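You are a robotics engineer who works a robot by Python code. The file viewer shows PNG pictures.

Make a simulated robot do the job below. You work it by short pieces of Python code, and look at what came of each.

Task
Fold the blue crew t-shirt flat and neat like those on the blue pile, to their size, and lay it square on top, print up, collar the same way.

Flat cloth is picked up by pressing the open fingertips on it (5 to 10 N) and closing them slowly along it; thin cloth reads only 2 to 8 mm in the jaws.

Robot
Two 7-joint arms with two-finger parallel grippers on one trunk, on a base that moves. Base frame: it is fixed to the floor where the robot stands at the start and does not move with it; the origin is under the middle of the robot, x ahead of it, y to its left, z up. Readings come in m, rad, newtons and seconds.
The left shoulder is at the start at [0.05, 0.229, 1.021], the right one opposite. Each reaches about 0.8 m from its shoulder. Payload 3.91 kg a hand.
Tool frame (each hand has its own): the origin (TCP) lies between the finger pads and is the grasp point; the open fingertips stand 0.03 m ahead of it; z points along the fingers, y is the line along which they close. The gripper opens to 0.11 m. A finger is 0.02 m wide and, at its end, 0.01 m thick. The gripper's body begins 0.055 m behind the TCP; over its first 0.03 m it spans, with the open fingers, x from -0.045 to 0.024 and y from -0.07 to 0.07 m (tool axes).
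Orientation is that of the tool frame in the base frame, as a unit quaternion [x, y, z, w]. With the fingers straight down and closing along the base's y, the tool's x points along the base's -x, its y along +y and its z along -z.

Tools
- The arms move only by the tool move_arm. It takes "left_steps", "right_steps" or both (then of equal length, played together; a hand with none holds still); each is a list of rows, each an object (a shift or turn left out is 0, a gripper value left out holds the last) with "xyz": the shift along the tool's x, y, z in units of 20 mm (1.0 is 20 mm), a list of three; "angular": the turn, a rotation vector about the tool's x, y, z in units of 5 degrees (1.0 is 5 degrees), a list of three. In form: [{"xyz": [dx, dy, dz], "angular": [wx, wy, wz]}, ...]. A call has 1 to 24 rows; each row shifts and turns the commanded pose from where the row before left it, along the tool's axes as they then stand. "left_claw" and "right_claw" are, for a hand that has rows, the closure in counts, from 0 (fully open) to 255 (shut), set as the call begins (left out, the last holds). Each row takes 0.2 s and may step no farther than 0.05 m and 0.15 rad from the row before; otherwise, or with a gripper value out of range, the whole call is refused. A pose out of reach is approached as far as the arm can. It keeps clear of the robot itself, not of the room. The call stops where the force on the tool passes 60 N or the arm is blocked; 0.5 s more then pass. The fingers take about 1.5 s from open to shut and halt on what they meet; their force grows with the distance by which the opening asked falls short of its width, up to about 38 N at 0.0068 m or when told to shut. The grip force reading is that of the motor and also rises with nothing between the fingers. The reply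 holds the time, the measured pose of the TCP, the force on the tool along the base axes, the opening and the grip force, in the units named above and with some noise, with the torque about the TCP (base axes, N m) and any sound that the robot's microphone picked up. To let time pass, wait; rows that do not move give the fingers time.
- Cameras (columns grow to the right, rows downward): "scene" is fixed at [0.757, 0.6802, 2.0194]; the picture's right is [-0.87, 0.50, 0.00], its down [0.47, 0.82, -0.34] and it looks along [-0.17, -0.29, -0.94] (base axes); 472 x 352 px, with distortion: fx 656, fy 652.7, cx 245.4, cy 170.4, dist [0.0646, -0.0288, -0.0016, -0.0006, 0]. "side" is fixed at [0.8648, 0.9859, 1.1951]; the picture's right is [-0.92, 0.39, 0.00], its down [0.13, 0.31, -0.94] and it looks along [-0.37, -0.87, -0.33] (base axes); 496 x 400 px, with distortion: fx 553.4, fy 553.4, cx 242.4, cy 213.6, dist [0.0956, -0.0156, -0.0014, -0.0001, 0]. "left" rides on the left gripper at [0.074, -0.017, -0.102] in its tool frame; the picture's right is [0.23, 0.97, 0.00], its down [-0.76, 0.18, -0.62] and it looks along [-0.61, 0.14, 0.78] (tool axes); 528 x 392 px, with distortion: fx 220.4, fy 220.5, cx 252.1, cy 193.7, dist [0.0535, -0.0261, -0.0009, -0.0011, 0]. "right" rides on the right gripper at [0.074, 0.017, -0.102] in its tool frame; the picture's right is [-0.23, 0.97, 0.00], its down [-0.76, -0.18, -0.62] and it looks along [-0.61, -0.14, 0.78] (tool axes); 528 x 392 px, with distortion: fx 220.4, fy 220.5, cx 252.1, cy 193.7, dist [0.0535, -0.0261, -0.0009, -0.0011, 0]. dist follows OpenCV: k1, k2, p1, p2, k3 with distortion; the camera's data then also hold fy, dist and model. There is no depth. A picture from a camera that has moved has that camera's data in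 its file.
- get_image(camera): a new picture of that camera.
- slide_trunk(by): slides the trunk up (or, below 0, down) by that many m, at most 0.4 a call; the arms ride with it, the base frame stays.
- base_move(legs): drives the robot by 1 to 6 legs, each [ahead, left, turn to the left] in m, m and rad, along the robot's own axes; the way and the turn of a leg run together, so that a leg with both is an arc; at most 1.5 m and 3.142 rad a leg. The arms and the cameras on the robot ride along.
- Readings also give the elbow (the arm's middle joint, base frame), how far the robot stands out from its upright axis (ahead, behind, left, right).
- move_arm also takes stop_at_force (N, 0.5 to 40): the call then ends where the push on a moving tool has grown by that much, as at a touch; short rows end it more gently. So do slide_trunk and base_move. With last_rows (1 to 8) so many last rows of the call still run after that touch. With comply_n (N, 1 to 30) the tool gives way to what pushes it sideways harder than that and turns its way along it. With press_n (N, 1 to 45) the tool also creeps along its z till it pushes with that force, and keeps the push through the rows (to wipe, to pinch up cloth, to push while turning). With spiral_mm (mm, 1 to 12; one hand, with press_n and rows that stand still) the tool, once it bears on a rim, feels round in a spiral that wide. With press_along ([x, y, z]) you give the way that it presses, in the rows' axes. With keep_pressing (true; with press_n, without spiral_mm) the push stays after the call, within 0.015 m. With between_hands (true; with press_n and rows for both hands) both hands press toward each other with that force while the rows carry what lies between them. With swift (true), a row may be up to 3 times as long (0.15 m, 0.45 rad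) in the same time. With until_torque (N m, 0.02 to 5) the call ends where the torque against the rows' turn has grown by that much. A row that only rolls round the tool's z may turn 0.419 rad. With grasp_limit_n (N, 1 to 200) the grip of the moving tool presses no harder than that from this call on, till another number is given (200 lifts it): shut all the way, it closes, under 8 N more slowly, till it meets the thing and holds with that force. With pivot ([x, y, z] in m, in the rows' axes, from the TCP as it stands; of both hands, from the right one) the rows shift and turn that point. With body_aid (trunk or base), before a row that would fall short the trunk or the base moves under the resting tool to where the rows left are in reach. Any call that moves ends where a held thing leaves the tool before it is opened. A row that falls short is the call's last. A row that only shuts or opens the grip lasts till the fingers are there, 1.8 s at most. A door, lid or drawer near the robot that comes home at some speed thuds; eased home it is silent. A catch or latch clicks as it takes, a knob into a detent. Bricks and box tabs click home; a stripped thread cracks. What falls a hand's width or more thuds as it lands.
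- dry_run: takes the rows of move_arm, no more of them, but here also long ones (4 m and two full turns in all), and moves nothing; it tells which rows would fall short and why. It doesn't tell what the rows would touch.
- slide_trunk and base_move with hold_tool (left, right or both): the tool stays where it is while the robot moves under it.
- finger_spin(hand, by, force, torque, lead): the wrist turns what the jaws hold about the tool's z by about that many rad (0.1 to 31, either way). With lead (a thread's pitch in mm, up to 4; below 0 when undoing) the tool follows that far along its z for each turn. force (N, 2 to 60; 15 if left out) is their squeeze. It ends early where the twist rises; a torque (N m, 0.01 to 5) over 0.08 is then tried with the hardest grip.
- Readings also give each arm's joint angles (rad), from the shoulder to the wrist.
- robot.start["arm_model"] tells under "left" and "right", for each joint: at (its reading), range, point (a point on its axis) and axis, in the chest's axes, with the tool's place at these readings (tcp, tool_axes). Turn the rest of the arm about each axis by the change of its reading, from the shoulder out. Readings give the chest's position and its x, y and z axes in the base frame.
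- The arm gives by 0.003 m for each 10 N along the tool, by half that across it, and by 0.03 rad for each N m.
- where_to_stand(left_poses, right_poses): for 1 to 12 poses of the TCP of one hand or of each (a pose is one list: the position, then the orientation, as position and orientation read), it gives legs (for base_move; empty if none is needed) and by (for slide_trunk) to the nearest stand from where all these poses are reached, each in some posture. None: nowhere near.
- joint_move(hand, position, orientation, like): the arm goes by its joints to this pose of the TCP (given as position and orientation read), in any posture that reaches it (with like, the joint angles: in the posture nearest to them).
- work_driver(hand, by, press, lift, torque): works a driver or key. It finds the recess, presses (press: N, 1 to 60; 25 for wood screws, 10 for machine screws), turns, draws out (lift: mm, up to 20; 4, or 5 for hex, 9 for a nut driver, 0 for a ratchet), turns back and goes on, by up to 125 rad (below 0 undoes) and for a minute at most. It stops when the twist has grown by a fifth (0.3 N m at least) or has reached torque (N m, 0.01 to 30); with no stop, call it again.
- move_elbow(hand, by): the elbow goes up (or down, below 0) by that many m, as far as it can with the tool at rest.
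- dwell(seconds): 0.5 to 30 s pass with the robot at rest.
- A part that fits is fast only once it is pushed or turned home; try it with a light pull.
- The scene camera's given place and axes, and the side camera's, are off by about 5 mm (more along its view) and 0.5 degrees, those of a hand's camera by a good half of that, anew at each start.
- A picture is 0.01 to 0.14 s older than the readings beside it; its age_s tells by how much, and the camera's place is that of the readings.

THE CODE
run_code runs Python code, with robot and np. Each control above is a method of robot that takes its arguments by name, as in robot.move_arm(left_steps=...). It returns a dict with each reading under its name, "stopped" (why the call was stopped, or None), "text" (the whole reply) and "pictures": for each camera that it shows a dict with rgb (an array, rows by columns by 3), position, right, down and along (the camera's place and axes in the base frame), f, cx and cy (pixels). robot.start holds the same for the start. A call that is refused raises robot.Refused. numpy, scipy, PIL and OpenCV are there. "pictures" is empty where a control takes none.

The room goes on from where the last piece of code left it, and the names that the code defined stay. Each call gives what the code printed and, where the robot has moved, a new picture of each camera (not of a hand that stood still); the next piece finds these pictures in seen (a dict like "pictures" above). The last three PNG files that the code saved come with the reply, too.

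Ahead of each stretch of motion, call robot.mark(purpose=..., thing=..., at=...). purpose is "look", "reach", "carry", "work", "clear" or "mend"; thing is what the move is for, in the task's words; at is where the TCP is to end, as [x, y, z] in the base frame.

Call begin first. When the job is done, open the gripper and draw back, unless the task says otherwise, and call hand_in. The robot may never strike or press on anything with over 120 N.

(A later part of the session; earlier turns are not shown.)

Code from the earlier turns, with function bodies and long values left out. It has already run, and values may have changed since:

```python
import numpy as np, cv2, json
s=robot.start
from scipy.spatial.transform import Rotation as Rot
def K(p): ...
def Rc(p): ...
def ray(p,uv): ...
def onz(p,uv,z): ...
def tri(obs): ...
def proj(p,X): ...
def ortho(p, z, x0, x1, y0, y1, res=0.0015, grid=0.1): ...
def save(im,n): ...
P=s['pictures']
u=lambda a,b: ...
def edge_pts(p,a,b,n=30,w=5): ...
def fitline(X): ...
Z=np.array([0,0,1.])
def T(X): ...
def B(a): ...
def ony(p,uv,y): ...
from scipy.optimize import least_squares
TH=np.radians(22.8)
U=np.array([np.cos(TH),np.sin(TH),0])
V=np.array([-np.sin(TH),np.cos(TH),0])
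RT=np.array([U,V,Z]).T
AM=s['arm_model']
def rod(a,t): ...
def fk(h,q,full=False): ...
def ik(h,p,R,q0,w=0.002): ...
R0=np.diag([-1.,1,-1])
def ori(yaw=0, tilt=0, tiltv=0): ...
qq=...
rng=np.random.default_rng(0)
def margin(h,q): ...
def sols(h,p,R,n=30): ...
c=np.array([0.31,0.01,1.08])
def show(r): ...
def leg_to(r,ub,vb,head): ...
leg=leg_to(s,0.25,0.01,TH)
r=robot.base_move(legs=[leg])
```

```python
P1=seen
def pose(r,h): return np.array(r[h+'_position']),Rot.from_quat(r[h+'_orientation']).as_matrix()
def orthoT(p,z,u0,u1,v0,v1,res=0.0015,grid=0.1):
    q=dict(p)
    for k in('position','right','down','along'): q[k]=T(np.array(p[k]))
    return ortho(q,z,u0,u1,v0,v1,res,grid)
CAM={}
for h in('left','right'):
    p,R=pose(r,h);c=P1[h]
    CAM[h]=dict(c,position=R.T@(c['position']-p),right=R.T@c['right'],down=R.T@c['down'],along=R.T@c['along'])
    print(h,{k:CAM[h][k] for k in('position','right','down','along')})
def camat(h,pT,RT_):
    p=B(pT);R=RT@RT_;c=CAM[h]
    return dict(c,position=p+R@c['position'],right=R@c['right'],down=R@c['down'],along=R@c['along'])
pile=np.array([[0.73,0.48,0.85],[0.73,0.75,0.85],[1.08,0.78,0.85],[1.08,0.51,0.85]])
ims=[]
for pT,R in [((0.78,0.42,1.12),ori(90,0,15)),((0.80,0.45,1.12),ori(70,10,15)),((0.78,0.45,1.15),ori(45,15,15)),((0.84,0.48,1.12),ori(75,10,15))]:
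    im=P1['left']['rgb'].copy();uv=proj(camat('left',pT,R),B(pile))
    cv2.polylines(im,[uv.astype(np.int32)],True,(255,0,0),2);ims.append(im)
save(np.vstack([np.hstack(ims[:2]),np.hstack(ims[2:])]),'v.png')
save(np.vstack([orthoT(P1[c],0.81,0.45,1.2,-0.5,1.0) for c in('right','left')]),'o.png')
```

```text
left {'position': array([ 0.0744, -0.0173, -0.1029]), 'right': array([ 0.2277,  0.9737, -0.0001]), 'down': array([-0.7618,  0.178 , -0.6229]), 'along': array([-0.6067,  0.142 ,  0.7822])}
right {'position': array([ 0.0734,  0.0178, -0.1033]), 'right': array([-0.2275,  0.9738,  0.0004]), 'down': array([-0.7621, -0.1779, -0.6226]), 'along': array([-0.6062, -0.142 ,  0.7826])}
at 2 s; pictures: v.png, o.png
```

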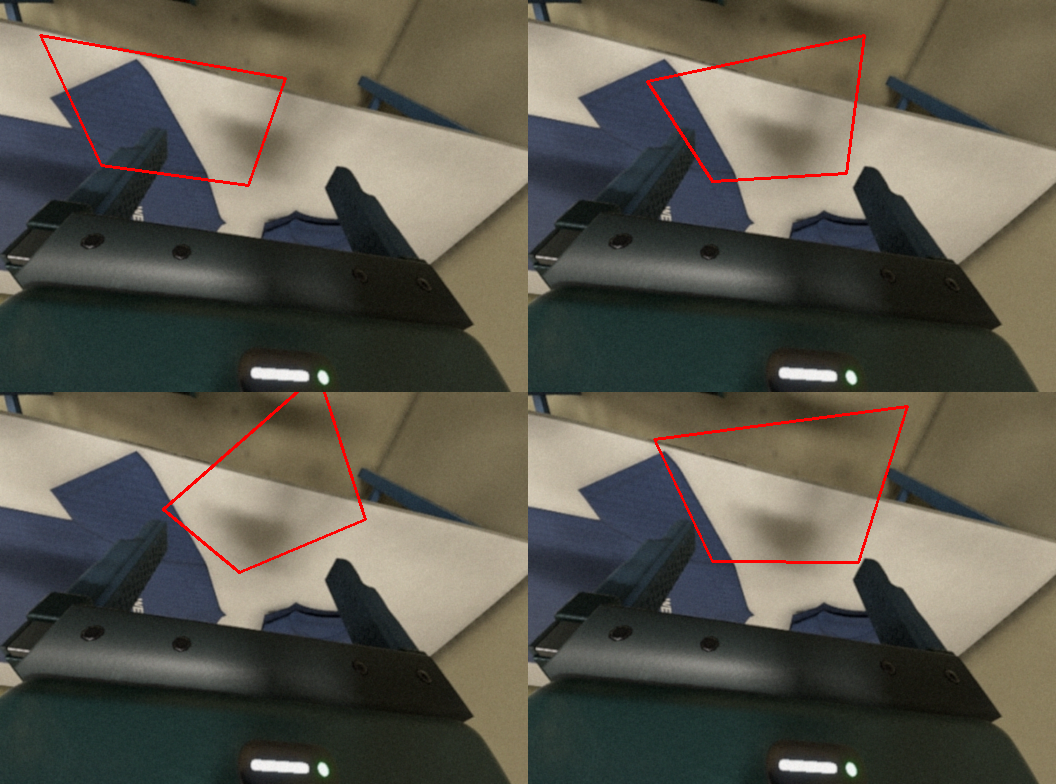

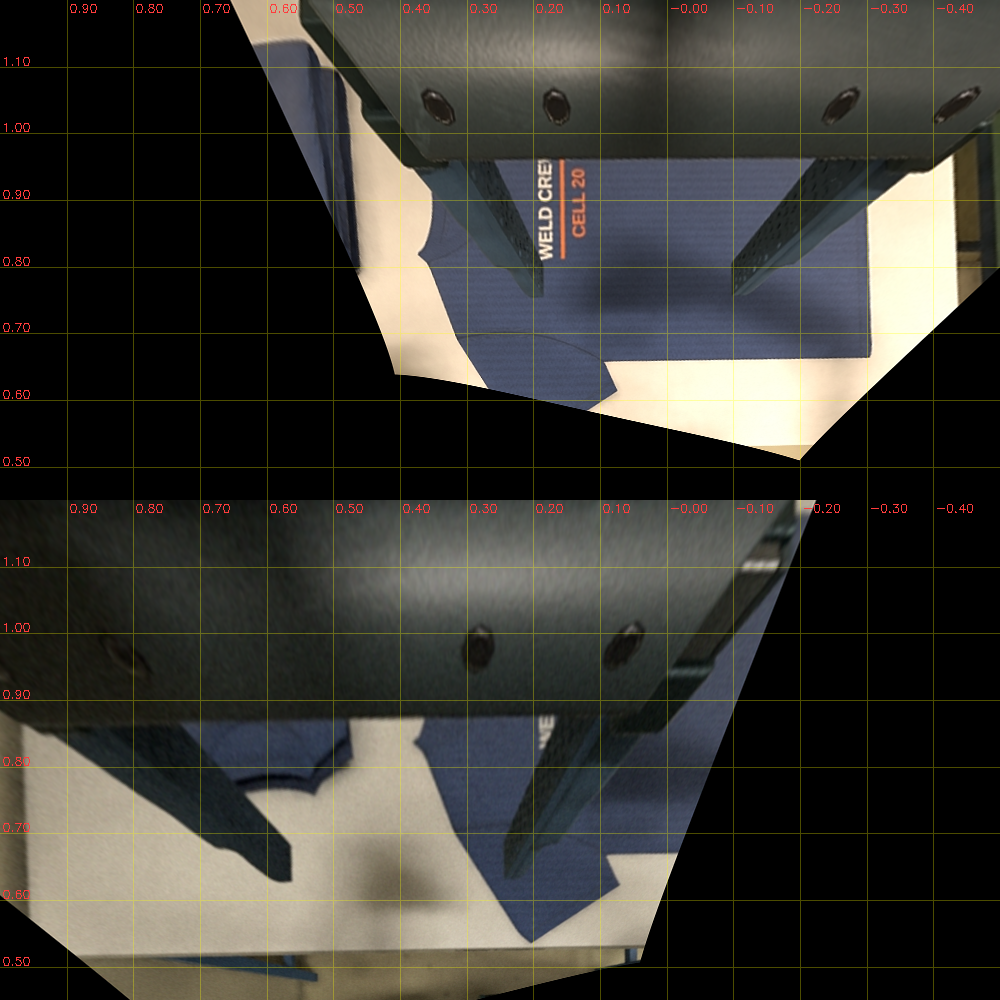

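```python
def chest(r): return np.array(r['chest position']),np.array(r['chest axes']).T
def ikT(r,h,pT,R,q0,**k):
    c,A=chest(r);return ik(h,A.T@(B(pT)-c),A.T@RT@R,np.array(q0,float),**k)
pT=(0.78,0.44,1.12);R=ori(72,10,15)
q,e,a=ikT(r,'left',pT,R,[1.8,0.96,-2.05,1.7,1.7,-1.26,1.9]);print(q,e,a,margin('left',q))
q0=np.array(r['left_joint angles']);c,A=chest(r)
for t in np.linspace(0,1,6):
    p_,R_,pts=fk('left',q0+(q-q0)*t,True);print(T(c+A@p_),T(A@R_[:,2]),T(c+A@pts[3]))
robot.mark(purpose='look',thing='blue pile',at=B(pT).tolist())
r=robot.joint_move(hand='left',position=B(pT).tolist(),orientation=Rot.from_matrix(RT@R).as_quat().tolist(),like=q.tolist());show(r)
```

```text
[ 2.337   0.7563 -1.9848  1.0524  1.6708 -1.8356  1.3896] 2.828210558855427e-05 0.00016167113048914413 [0.6301 1.1577 0.5808 1.0175 1.1915 0.1715 1.6124]
[0.5205 0.3683 1.0755] [ 0.01    0.0016 -1.    ] [0.2439 0.4792 1.2145]
[0.5439 0.4559 1.0544] [ 0.182  -0.271  -0.9453] [0.234  0.531  1.1156]
[0.6021 0.4842 1.0014] [ 0.2045 -0.4394 -0.8748] [0.291  0.5524 1.0409]
[0.6831 0.4594 0.9754] [ 0.129  -0.4328 -0.8922] [0.3816 0.5422 1.028 ]
[0.752  0.4311 1.008 ] [ 0.0957 -0.1889 -0.9774] [0.4566 0.5037 1.0833]
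[0.78 0.44 1.12] [ 0.1738  0.2549 -0.9512] [0.4763 0.443  1.1805]
stopped None t 6.4 base [0.2286, 0.11, 0.403] chest T [0.252  0.0133 1.0217]
left T [0.7805 0.4408 1.1198] F [ 0.0147 -0.2231  0.    ] w 0.1098 g 0.1 q [2.29, 0.768, -1.892, 1.047, 1.611, -1.873, 1.389]
right T [0.6648 0.0643 1.0473] F [ 0.1309  0.0534 -0.1   ] w 0.1098 g 0.1 q [2.142, 0.07, -1.621, 1.325, -1.005, 1.693, -1.869]
at 6 s; pictures: scene, left, side
```

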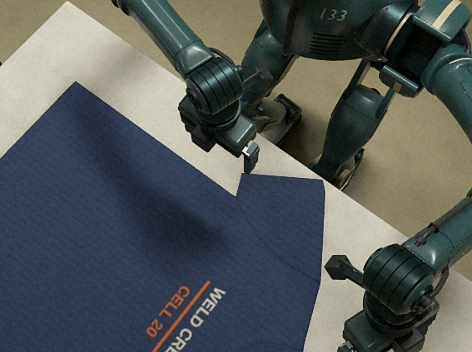

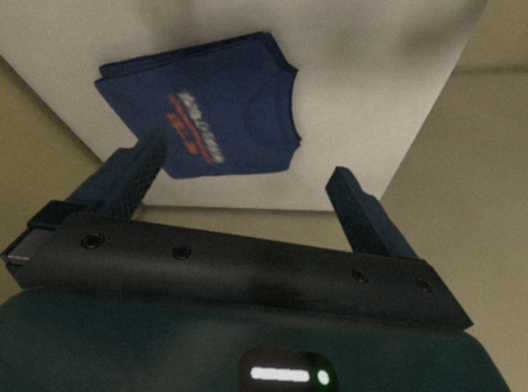

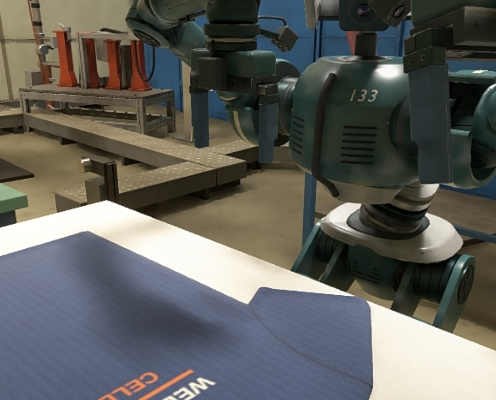

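```python
def grab(c,n=1):
    ps=[robot.get_image(camera=c)['pictures'][c] for i in range(n)]
    p=dict(ps[-1]);p['rgb']=np.mean([a['rgb'].astype(float) for a in ps],0).round().astype(np.uint8);return p
def bright(im,g=0.6): return (255*(im/255.)**g).astype(np.uint8)
def crop(p,x0,y0,x1,y1,k=5,g=0.7):
    im=cv2.resize(bright(p['rgb'][y0:y1,x0:x1],g),None,fx=k,fy=k,interpolation=cv2.INTER_CUBIC)
    for x in range((x0+19)//20*20,x1,20): cv2.putText(im,str(x),(int((x-x0+.5)*k),12),0,0.4,(255,255,0),1);cv2.line(im,(int((x-x0+.5)*k),0),(int((x-x0+.5)*k),6),(255,255,0))
    for y in range((y0+19)//20*20,y1,20): cv2.putText(im,str(y),(8,int((y-y0+.5)*k)),0,0.4,(255,255,0),1);cv2.line(im,(0,int((y-y0+.5)*k)),(6,int((y-y0+.5)*k)),(255,255,0))
    return im
L2=grab('left',6)
save(crop(L2,80,15,320,195),'a.png')
save(np.hstack([crop(P['left'],390,195,528,320),crop(P1['left'],245,170,383,295)]),'b.png')
save(bright(orthoT(L2,0.85,0.65,1.25,0.35,0.95,res=0.0007,grid=0.05)),'o.png')
```

```text
at 6 s; pictures: a.png, b.png, o.png
```

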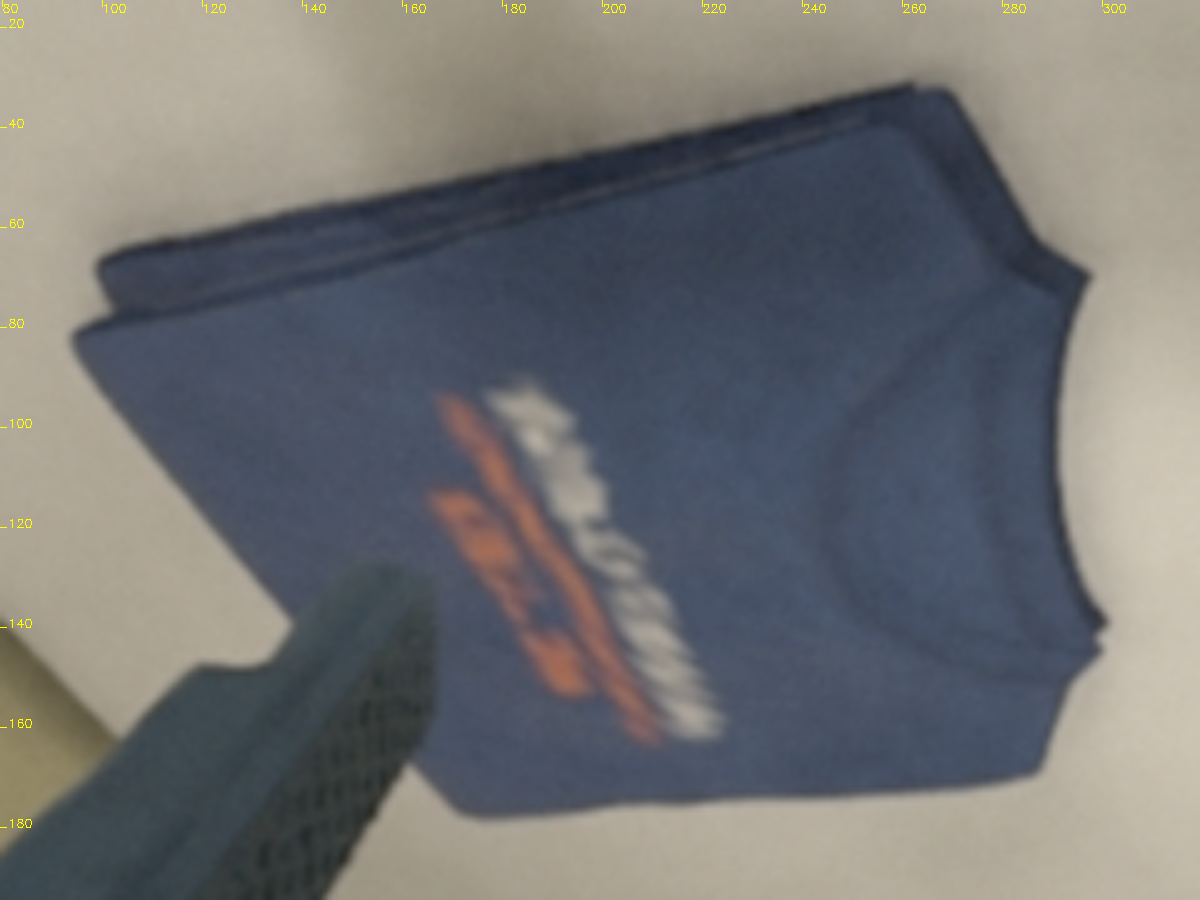

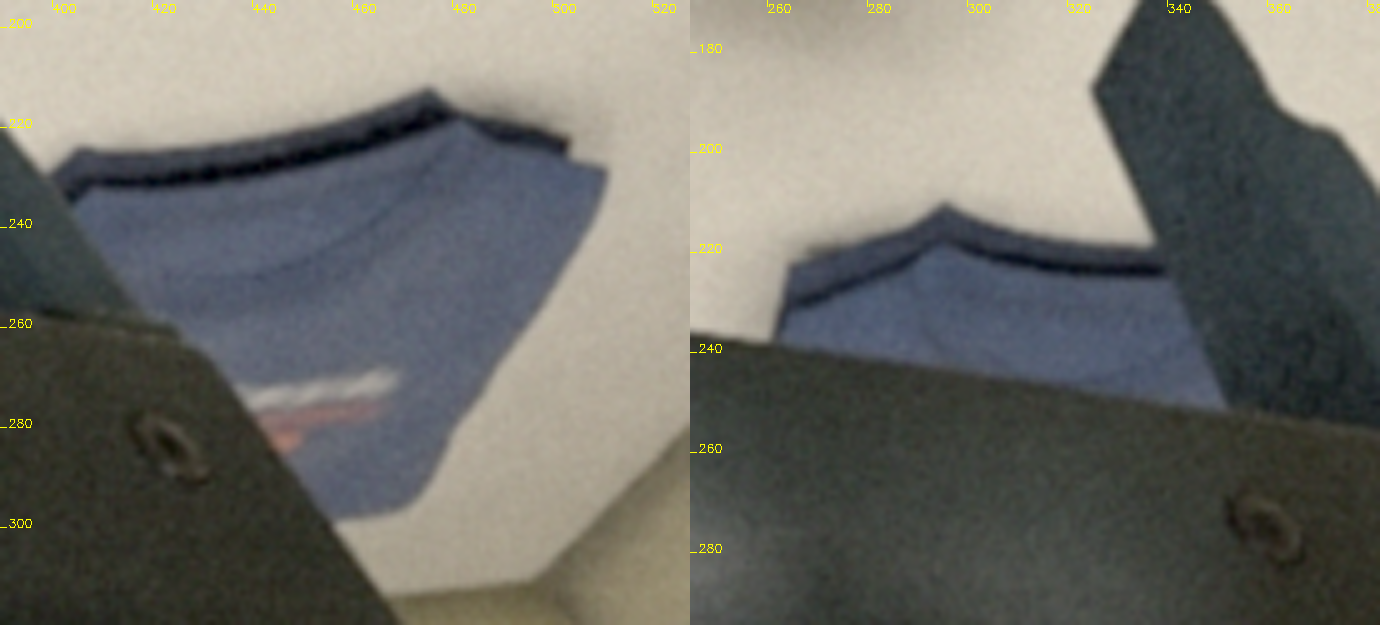

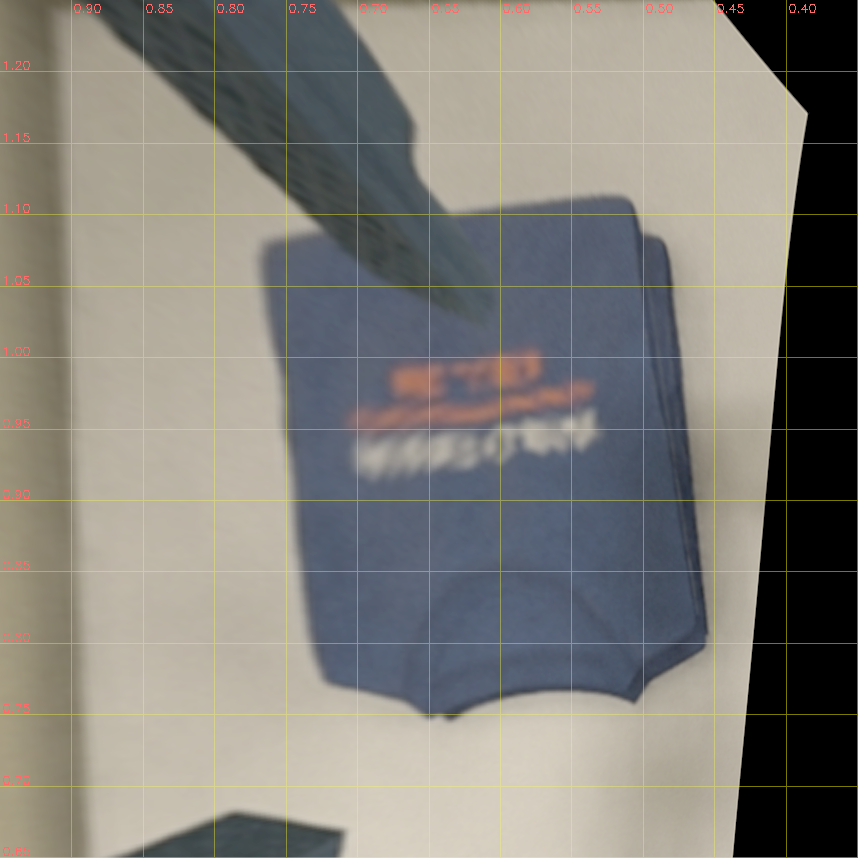

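```python
for n,o in [('collarL',[(L2,(299.9,144.5)),(P['left'],(481.5,218.9))]),('shL',[(L2,(287.5,168.9)),(P['left'],(510.9,228.9))]),('botL',[(L2,(172.5,178.1)),(P['left'],(473.5,294.5))]),('bar',[(L2,(210.5,162.9)),(P['left'],(465.9,276.5))]),('collarR',[(L2,(293.1,74.5)),(P1['left'],(294.5,218.1))])]:
    X,e=tri(o);print(n,T(X),np.round(e,4))
save(crop(P1['right'],0,0,528,260,k=3,g=0.8),'a.png')
save(crop(P1['left'],0,0,528,280,k=3,g=0.8),'b.png')
save(crop(L2,0,0,528,280,k=3,g=0.8),'c.png')
```

```text
collarL [0.7464 0.6747 0.8238] [0.002 0.002]
shL [0.7717 0.735  0.8398] [0.002 0.002]
botL [1.0999 0.7999 0.8277] [0.0036 0.0036]
bar [0.9563 0.7135 0.8437] [0.0009 0.0009]
collarR [0.7649 0.5247 0.8291] [0.0016 0.0016]
at 6 s; pictures: a.png, b.png, c.png
```

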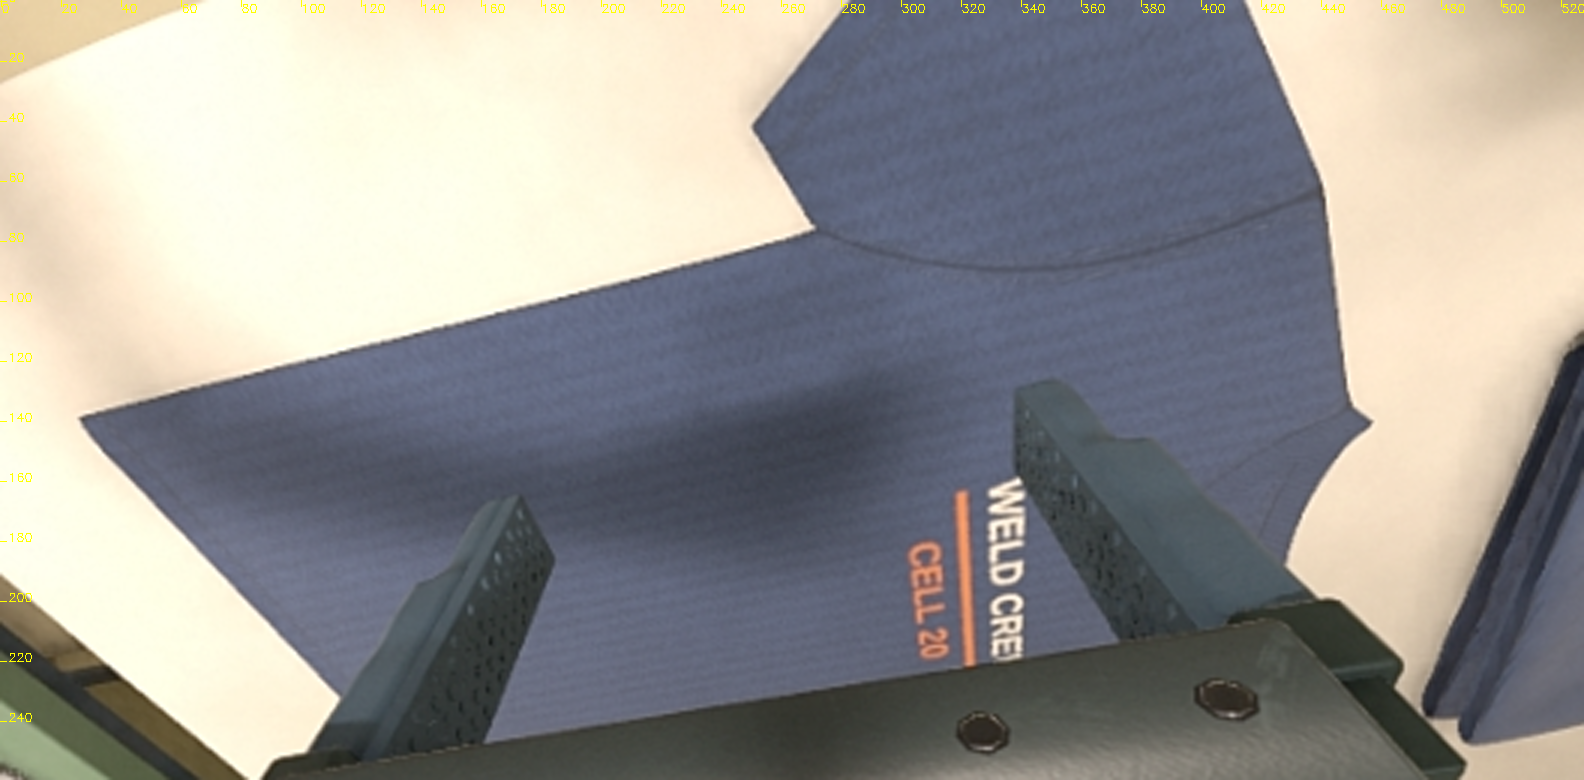

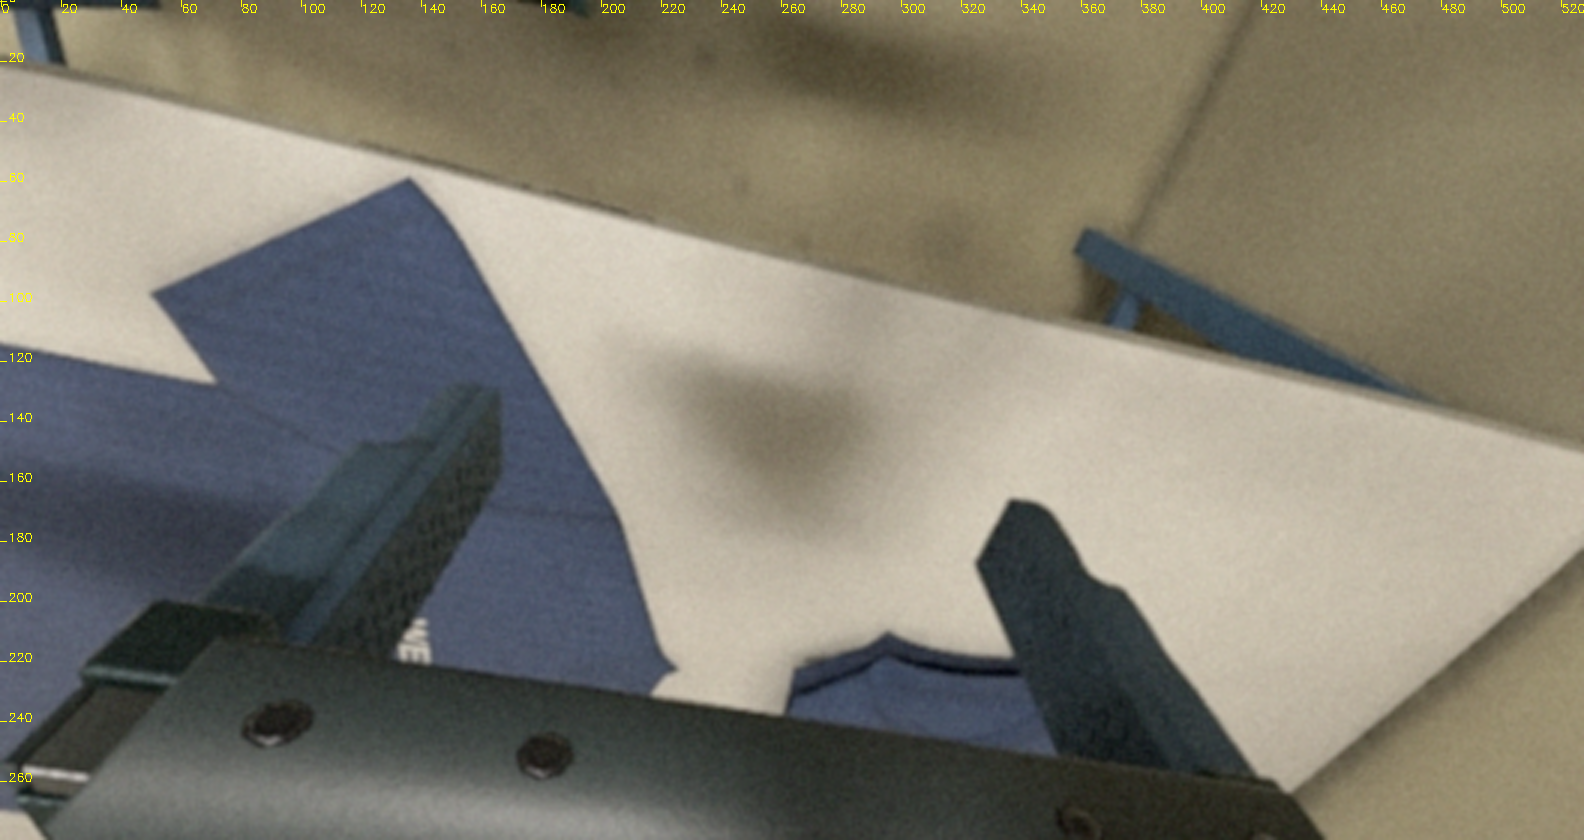

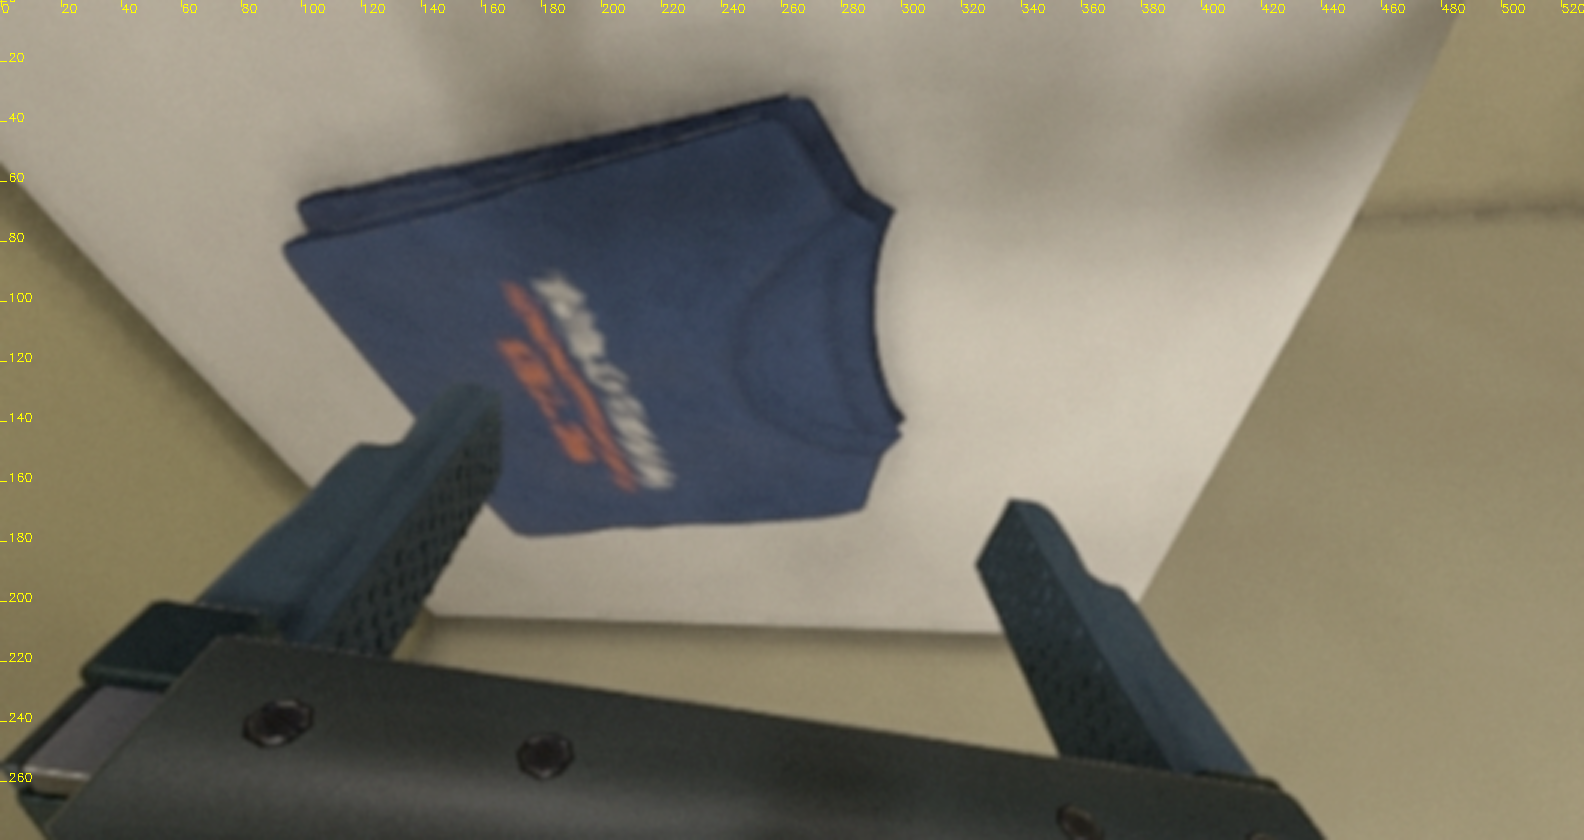

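```python
views={'scene':P['scene'],'side':P['side'],'L0':P['left'],'L1':P1['left'],'L2':L2,'R0':P['right'],'R1':P1['right']}
obs=[]
def add(v,**k):
    for n,a in k.items(): obs.append((v,n,np.array(u(*a))))
add('scene',tc=(203,3),hem=(227,243),armpit=(708,589),sl1=(726,519),sl2=(969,539),sh=(960,848),bar=(630,845))
add('side',tc=(320,601),hem=(261,692),armpit=(744,913),sl1=(783,861),sl2=(1098,897),bar=(577,1111),sh=(1117,1157))
add('L0',sl1=(611,621),armpit=(650,659),sl2=(768,495),sh=(948,658),tfl=(1495,933))
add('L1',sl1=(151,293),armpit=(217,383),sl2=(410,177),sh=(620,520),ctip=(678,669))
add('L2',tfl=(432,615))
add('R0',bar=(1482,553),bar2=(1493,701),armpit=(1331,419),sl1=(1279,379),sl2=(1567,41))
add('R1',hem=(79,417),armpit=(815,229),sl1=(752,126),sh=(1322,189),ctip=(1373,423),bar=(962,491),neck=(1351,407))
for n,o in [('pcL',[('L2',(299.9,144.5)),('L0',(481.5,218.9))]),('pshL',[('L2',(287.5,168.9)),('L0',(510.9,228.9))]),('pbL',[('L2',(172.5,178.1)),('L0',(473.5,294.5))]),('pbar',[('L2',(210.5,162.9)),('L0',(465.9,276.5))]),('pcR',[('L2',(293.1,74.5)),('L1',(294.5,218.1))]),('pbR',[('L2',(94,82)),('R1',(488,246))]),('lcR',[('L2',(297.5,69.3)),('L1',(295.5,210))]),('lcL',[('L2',(300.8,139.5)),('L0',(475,211.5))])]:
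    for v,a in o: obs.append((v,n,np.array(a)))
lines=[('scene',q,'near') for q in edge_pts(P['scene'],u(203,3),u(1410,840),6)]+[('side',q,'near') for q in edge_pts(P['side'],u(320,601),u(1485,1050),6)]
lines+=[('L2',np.array(u(*a)),'near') for a in[(1460,15),(1355,215),(1140,597)]]+[('L2',np.array(u(*a)),'left') for a in[(500,617),(990,634)]]+[('L2',np.array(u(*a)),'far') for a in[(0,165),(308,488)]]
lines+=[('L1',np.array(u(*a)),'near') for a in[(10,70),(800,262),(1570,452)]]+[('L1',np.array(u(*a)),'left') for a in[(1580,548),(1296,791)]]
lines+=[('R1',np.array(u(*a)),'near') for a in[(3,82),(200,2)]]
names=sorted({n for _,n,_ in obs});flat=[n for n in names if n[0] not in 'pl']
def pert(p,d):
    R=Rot.from_rotvec(d[3:]).as_matrix();Rw=Rc(p).T@R
    return dict(p,position=p['position']+Rc(p).T@d[:3],right=Rw[:,0],down=Rw[:,1],along=Rw[:,2])
vs=list(views)
def unpack(x):
    D={v:x[6*i:6*i+6] for i,v in enumerate(vs)};k=6*len(vs);M={'L':x[k:k+6],'R':x[k+6:k+12]};k+=12
    zt,un,an,vl,uf=x[k:k+5];k+=5
    X={n:x[k+3*i:k+3*i+3] for i,n in enumerate(names)}
    C={v:pert(views[v],D[v]+(M[v[0]] if v[0] in M else 0)) for v in vs}
    return D,M,zt,un,an,vl,uf,X,C
def res(x):
    D,M,zt,un,an,vl,uf,X,C=unpack(x);o=[]
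    for v,n,a in obs: o+=list((proj(C[v],B(X[n]))[0]-a)/(0.6 if n[0] not in 'pl' else 1.2))
    for v,a,k in lines:
        p=T(onz(C[v],a,zt));o.append({'near':p[0]+an*p[1]-un,'left':p[1]-an*p[0]-vl,'far':p[0]+an*p[1]-uf}[k]/0.002)
    for n in flat: o.append((X[n][2]-zt-(0 if n[0]=='t' else 0.003))/0.0005)
    o+=[(X['tc'][0]+an*X['tc'][1]-un)/0.002,(X['tfl'][0]+an*X['tfl'][1]-uf)/0.004,(X['tfl'][1]-an*X['tfl'][0]-vl)/0.004]
    for v in vs: o+=list(D[v]/([.005]*3+[.008]*3 if v in('scene','side') else [.003]*3+[.008]*3))
    for m in M.values(): o+=list(m/([.003]*3+[.006]*3))
    return np.array(o)
x0=np.r_[np.zeros(6*len(vs)+12),0.81,0.538,0,0.97,1.3]
for n in names:
    v,_,a=[o for o in obs if o[1]==n][0];x0=np.r_[x0,T(onz(views[v],a,0.81 if n in flat else 0.835))]
sol=least_squares(res,x0);D,M,zt,un,an,vl,uf,X,C=unpack(sol.x)
print('cost',sol.cost,len(sol.fun),'zt',zt,'near',un,np.degrees(an),'left',vl,'far',uf)
for n in names: print(n,X[n])
for v in vs: print(v,D[v][:3]*1000,np.degrees(D[v][3:]))
for m in M: print(m,M[m][:3]*1000,np.degrees(M[m][3:]))
save(bright(orthoT(C['L2'],X['pbar'][2],0.65,1.25,0.35,0.95,res=0.0007,grid=0.05)),'o.png')
```

```text
cost 26.290713052960054 200 zt 0.8027429250130139 near 0.5295259663278876 0.640435043567832 left 0.9540219793122796 far 1.304534626505818
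armpit [0.6618 0.0911 0.8053]
bar [0.8226 0.1552 0.8058]
bar2 [0.9997 0.1566 0.8057]
ctip [0.8293 0.3782 0.8058]
hem [ 0.6684 -0.3236  0.8056]
lcL [0.7418 0.6715 0.8023]
lcR [0.7543 0.5257 0.8043]
neck [0.8163 0.3635 0.8057]
pbL [1.087  0.7851 0.828 ]
pbR [1.1175 0.515  0.828 ]
pbar [0.9492 0.704  0.8422]
pcL [0.7433 0.6689 0.8235]
pcR [0.761  0.5231 0.8247]
pshL [0.7684 0.7274 0.8399]
sh [0.6993 0.3179 0.8058]
sl1 [0.6166 0.0718 0.8064]
sl2 [0.5312 0.2041 0.8059]
tc [ 0.5348 -0.4675  0.8027]
tfl [1.293  0.9704 0.8028]
scene [ 2.3296 -1.0481 -1.1639] [ 0.0551  0.1692 -0.629 ]
side [2.4178 2.6159 0.4274] [-0.1256  0.3221 -0.3445]
L0 [0.7192 0.0256 1.4134] [ 0.2727 -0.2033  0.2134]
L1 [-0.8969  0.8698  0.6895] [ 0.4922 -0.1046  0.1212]
L2 [ 0.3572 -2.0359  0.7451] [-0.1814  0.325   0.2804]
R0 [-1.1932  0.771  -1.0032] [-0.2795 -0.0249  0.1481]
R1 [ 0.2377  1.1635 -2.0698] [-0.2588 -0.2636 -0.0694]
L [ 0.1795 -1.1406  2.8479] [0.3282 0.0096 0.3459]
R [-0.9555  1.9344 -3.073 ] [-0.3028 -0.1622  0.0443]
at 6 s; pictures: o.png
```

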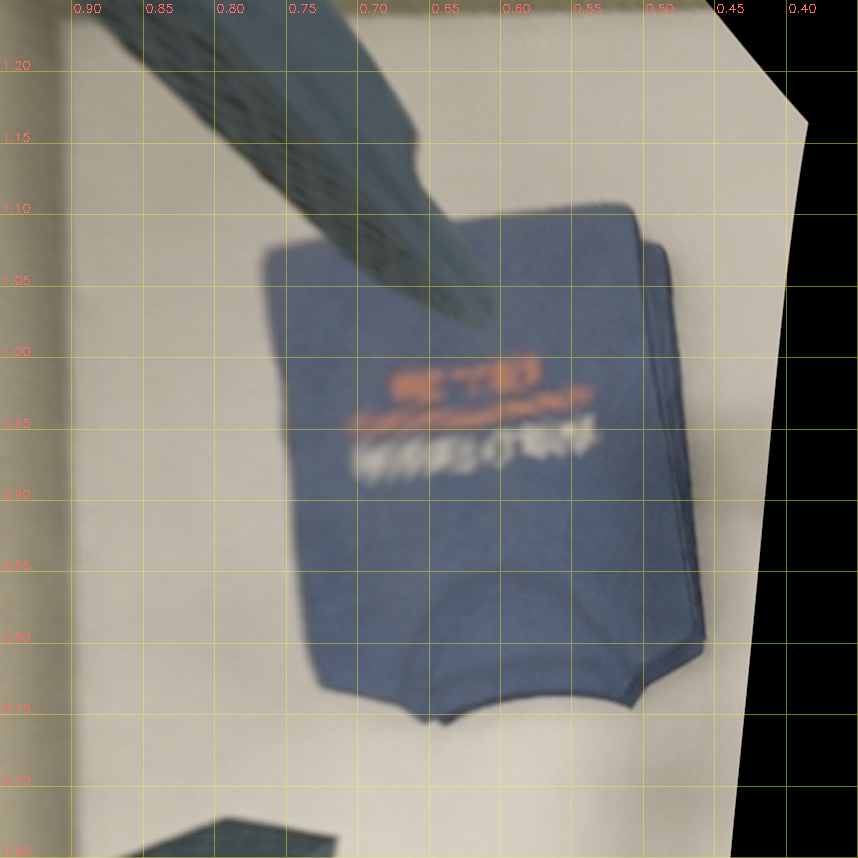

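```python
from scipy.interpolate import CubicSpline, PchipInterpolator
from scipy.spatial.transform import Slerp
ZT=0.803
CORR={'scene':D['scene'],'side':D['side'],'left':M['L'],'right':M['R']}
def cal(c,p): return pert(p,CORR[c])
def poseT(r,h):
    p,R=pose(r,h);return T(p),RT.T@R
def plan(r,wp,n=None,step=0.04,astep=0.12,ease=True):
    # wp: hand -> list of (pos, R) in table axes; the same count for both hands
    W={h:[poseT(r,h)]+[(np.array(p,float),R) for p,R in w] for h,w in wp.items()}
    m=len(next(iter(W.values())))
    seg=np.array([max(max(np.linalg.norm(w[i+1][0]-w[i][0])/step,Rot.from_matrix(w[i+1][1]@w[i][1].T).magnitude()/astep) for w in W.values()) for i in range(m-1)])+1e-3
    t=np.r_[0,np.cumsum(seg)]
    if n is None: n=max(1,int(np.ceil(t[-1]+(1.0 if ease else 0))))
    wt=np.ones(n)
    if ease and n>3: wt[0]=wt[-1]=0.5
    ts=np.minimum(np.cumsum(wt)/wt.sum()*t[-1],t[-1]);out={}
    for h,w in W.items():
        ps=PchipInterpolator(t,np.array([a for a,_ in w]))(ts);Rs=Slerp(t,Rot.from_matrix([b for _,b in w]))(ts).as_matrix()
        p0,R0_=w[0];rows=[]
        for p,R in zip(ps,Rs):
            rows.append({'xyz':(R0_.T@(p-p0)/0.02).tolist(),'angular':(np.degrees(Rot.from_matrix(R0_.T@R).as_rotvec())/5).tolist()});p0,R0_=p,R
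        out[h+'_steps']=rows
    return out
def still(n,hs=('left','right')): return {h+'_steps':[{'xyz':[0,0,0]}]*n for h in hs}
def claw(w): return int(round(255*(1-w/0.11)))
gL=np.array([0.770,0.317,ZT+0.06]);gR=np.array([0.781,-0.300,ZT+0.06])
pl=plan(r,{'left':[((0.772,0.335,0.97),ori(88,2,3)),(gL,ori(90))],'right':[((0.765,-0.25,0.97),ori(-75)),(gR,ori(-90))]})
print(len(pl['left_steps']));print(robot.dry_run(**pl)['text'])
```

```text
15
every row is in reach
at 6 s; pictures: scene, side
```

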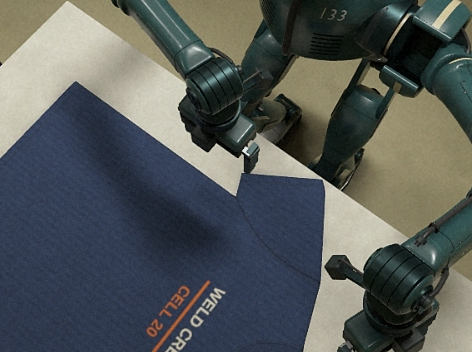

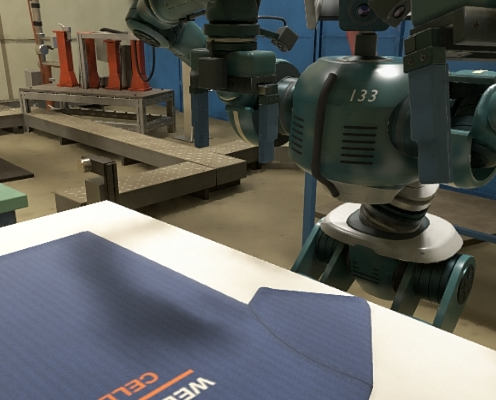

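```python
robot.mark(purpose='reach',thing='blue crew t-shirt',at=B([0.770,0.317,ZT+0.03]).tolist())
r=robot.move_arm(**pl,left_claw=claw(0.06),right_claw=claw(0.06));show(r)
def look(r,z=None,box=(0.45,1.25,-0.5,0.6),cams=('scene','left','right'),res=0.0015,n=1):
    ims=[]
    for c in cams:
        p=cal(c,grab(c,n));im=bright(orthoT(p,ZT+0.003 if z is None else z,*box,res=res,grid=0.05 if res<0.0012 else 0.1),0.8)
        for h in('left','right'):
            t=poseT(r,h)[0];cv2.drawMarker(im,(int((box[3]-t[1])/res),int((box[1]-t[0])/res)),(0,255,0),0,10)
        ims.append(im)
    return ims
a=look(r,box=(0.6,0.95,0.15,0.5),cams=('left',),res=0.0007)[0];b=look(r,box=(0.6,0.95,-0.48,-0.13),cams=('right',),res=0.0007)[0]
save(np.hstack([a[:500,:500],b[:500,:500]]),'o.png')
```

```text
stopped None t 9.9 base [0.2286, 0.11, 0.403] chest T [0.2519 0.0133 1.0215]
left T [0.77   0.3171 0.8629] F [-0.1844  0.0775 -0.1   ] w 0.0597 g 0.0 q [1.859, 0.857, -1.901, 1.491, 1.759, -1.477, 2.159]
right T [ 0.7804 -0.3001  0.8641] F [0.1309 0.0534 0.2   ] w 0.0604 g 0.2 q [1.941, 0.838, -2.04, 1.44, -1.306, 1.424, -1.04]
at 10 s; pictures: scene, right, left, side, o.png
```

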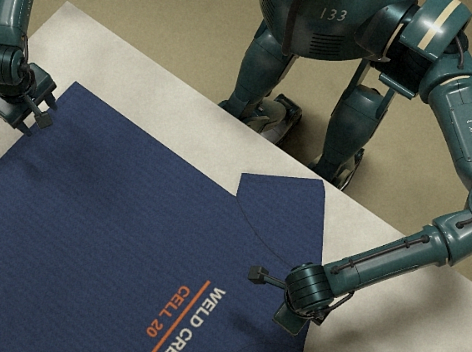

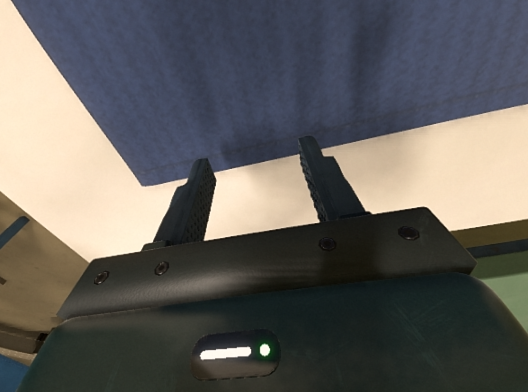

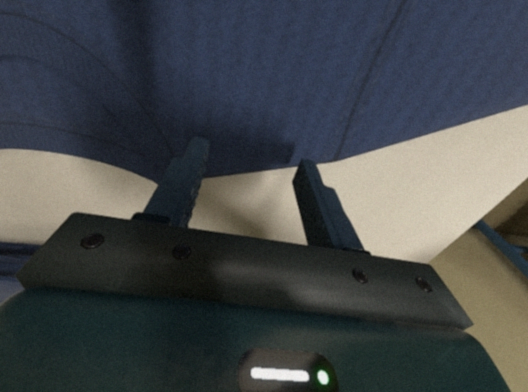

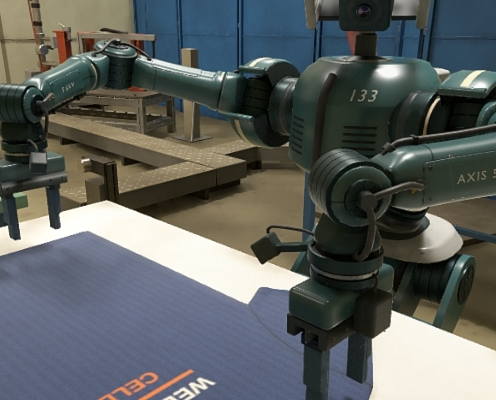

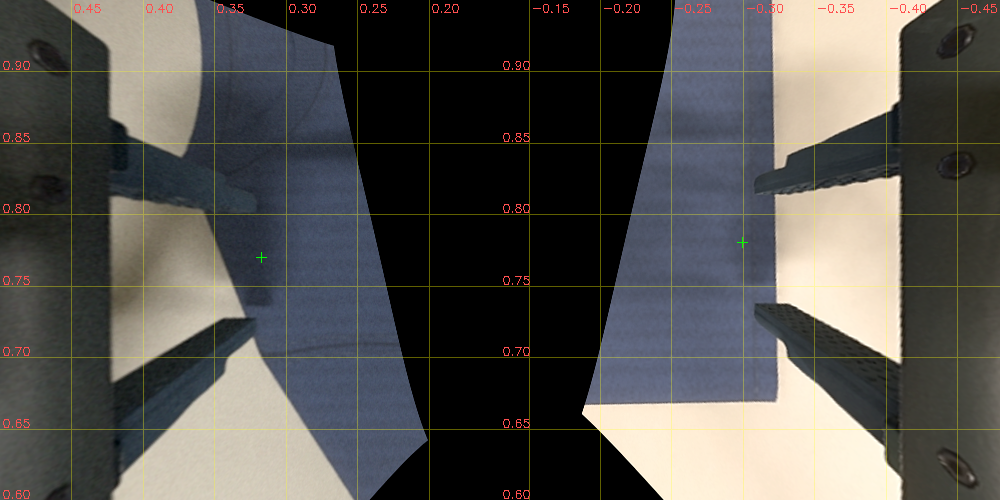

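```python
robot.mark(purpose='reach',thing='blue crew t-shirt',at=B([0.770,0.316,ZT+0.03]).tolist())
pl=plan(r,{'left':[((0.771,0.315,ZT+0.043),ori(90))],'right':[((0.781,-0.300,ZT+0.043),ori(-90))]},n=2)
for k in pl: pl[k]+=[{'xyz':[0,0,0]}]*7
r=robot.move_arm(**pl,press_n=7);show(r);print(r['text'][:300])
```

```text
stopped None t 11.8 base [0.2286, 0.11, 0.403] chest T [0.2511 0.0132 1.0216]
left T [0.7719 0.3143 0.8359] F [-0.1016 -0.4997  7.    ] w 0.0597 g 0.0 q [1.799, 0.85, -1.904, 1.485, 1.735, -1.422, 2.161]
right T [ 0.7811 -0.2997  0.8289] F [ 0.175  -0.6159  7.6   ] w 0.0604 g 0.0 q [1.869, 0.836, -2.046, 1.435, -1.333, 1.354, -1.04]
clock: 11.8
left_position: [0.5898, 0.5889, 0.8359]
left_orientation: [0.833, -0.553, 0.002, -0.002]
left_ft_force: [0.1, -0.5, 7.0]
left_mean force: [-0.22, -0.23, 4.33]
left_wrist_torque: [-0.01, -0.13, 0.01]
left_grip_width: 0.0597
left_grasp_force: 0.0
left_joint angles: [1.799, 0.85, -1.904, 1.
at 12 s; pictures: scene, right, left, side
```

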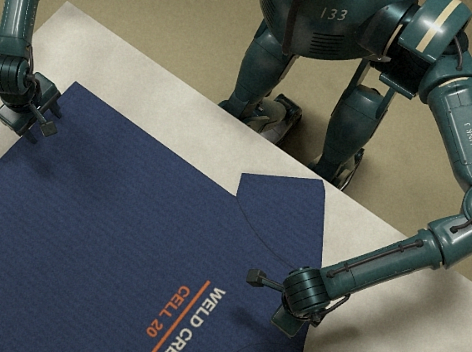

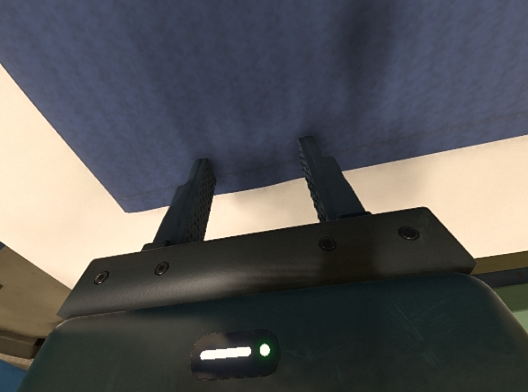

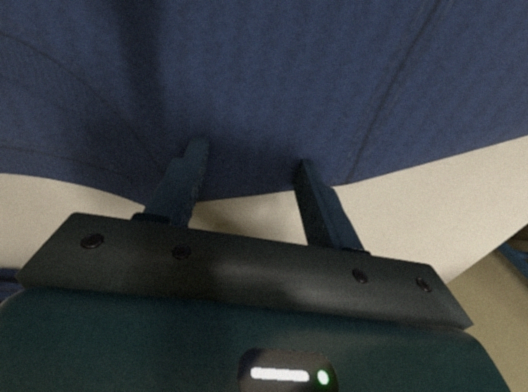

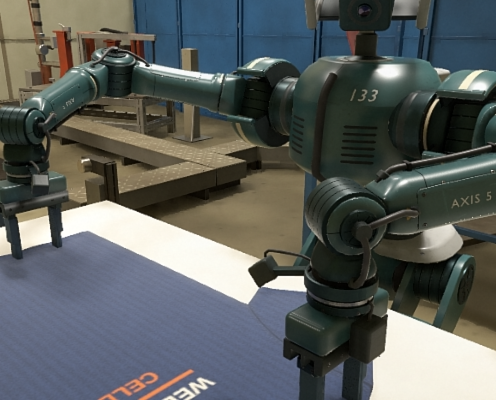

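```python
def pinch(ws,hs=('left','right'),f=7):
    for w in ws:
        rr=robot.move_arm(**still(2 if w>0 else 4,hs),press_n=f,**{h+'_claw':claw(w) for h in hs})
        print(w,rr['stopped'],rr['clock'],[(rr[h+'_grip_width'],rr[h+'_grasp_force'],rr[h+'_ft_force'][2],rr[h+'_position'][2]) for h in hs])
    return rr
robot.mark(purpose='work',thing='blue crew t-shirt',at=B([0.771,0.315,ZT+0.03]).tolist())
r=pinch([0.045,0.03,0.015,0]);show(r)
```

```text
0.045 None 13.6 [(0.0429, 0.5, 7.1, 0.8359), (0.0429, 0.3, 7.5, 0.829)]
0.03 None 14.6 [(0.0289, 0.6, 7.1, 0.8359), (0.0296, 0.9, 7.1, 0.829)]
0.015 None 15.6 [(0.0129, 1.8, 7.0, 0.836), (0.0137, 2.6, 7.4, 0.829)]
0 None 17.6 [(0.0046, 37.3, 7.0, 0.836), (0.0034, 37.6, 7.2, 0.8291)]
stopped None t 17.6 base [0.2286, 0.11, 0.403] chest T [0.2511 0.0133 1.0215]
left T [0.7716 0.3144 0.836 ] F [ 0.0922 -0.0388  7.    ] w 0.0046 g 37.3 q [1.794, 0.853, -1.895, 1.482, 1.738, -1.424, 2.157]
right T [ 0.7811 -0.2993  0.8291] F [-1.1356  0.9113  7.2   ] w 0.0034 g 37.6 q [1.868, 0.836, -2.042, 1.435, -1.333, 1.356, -1.038]
at 18 s; pictures: scene, right, left, side
```

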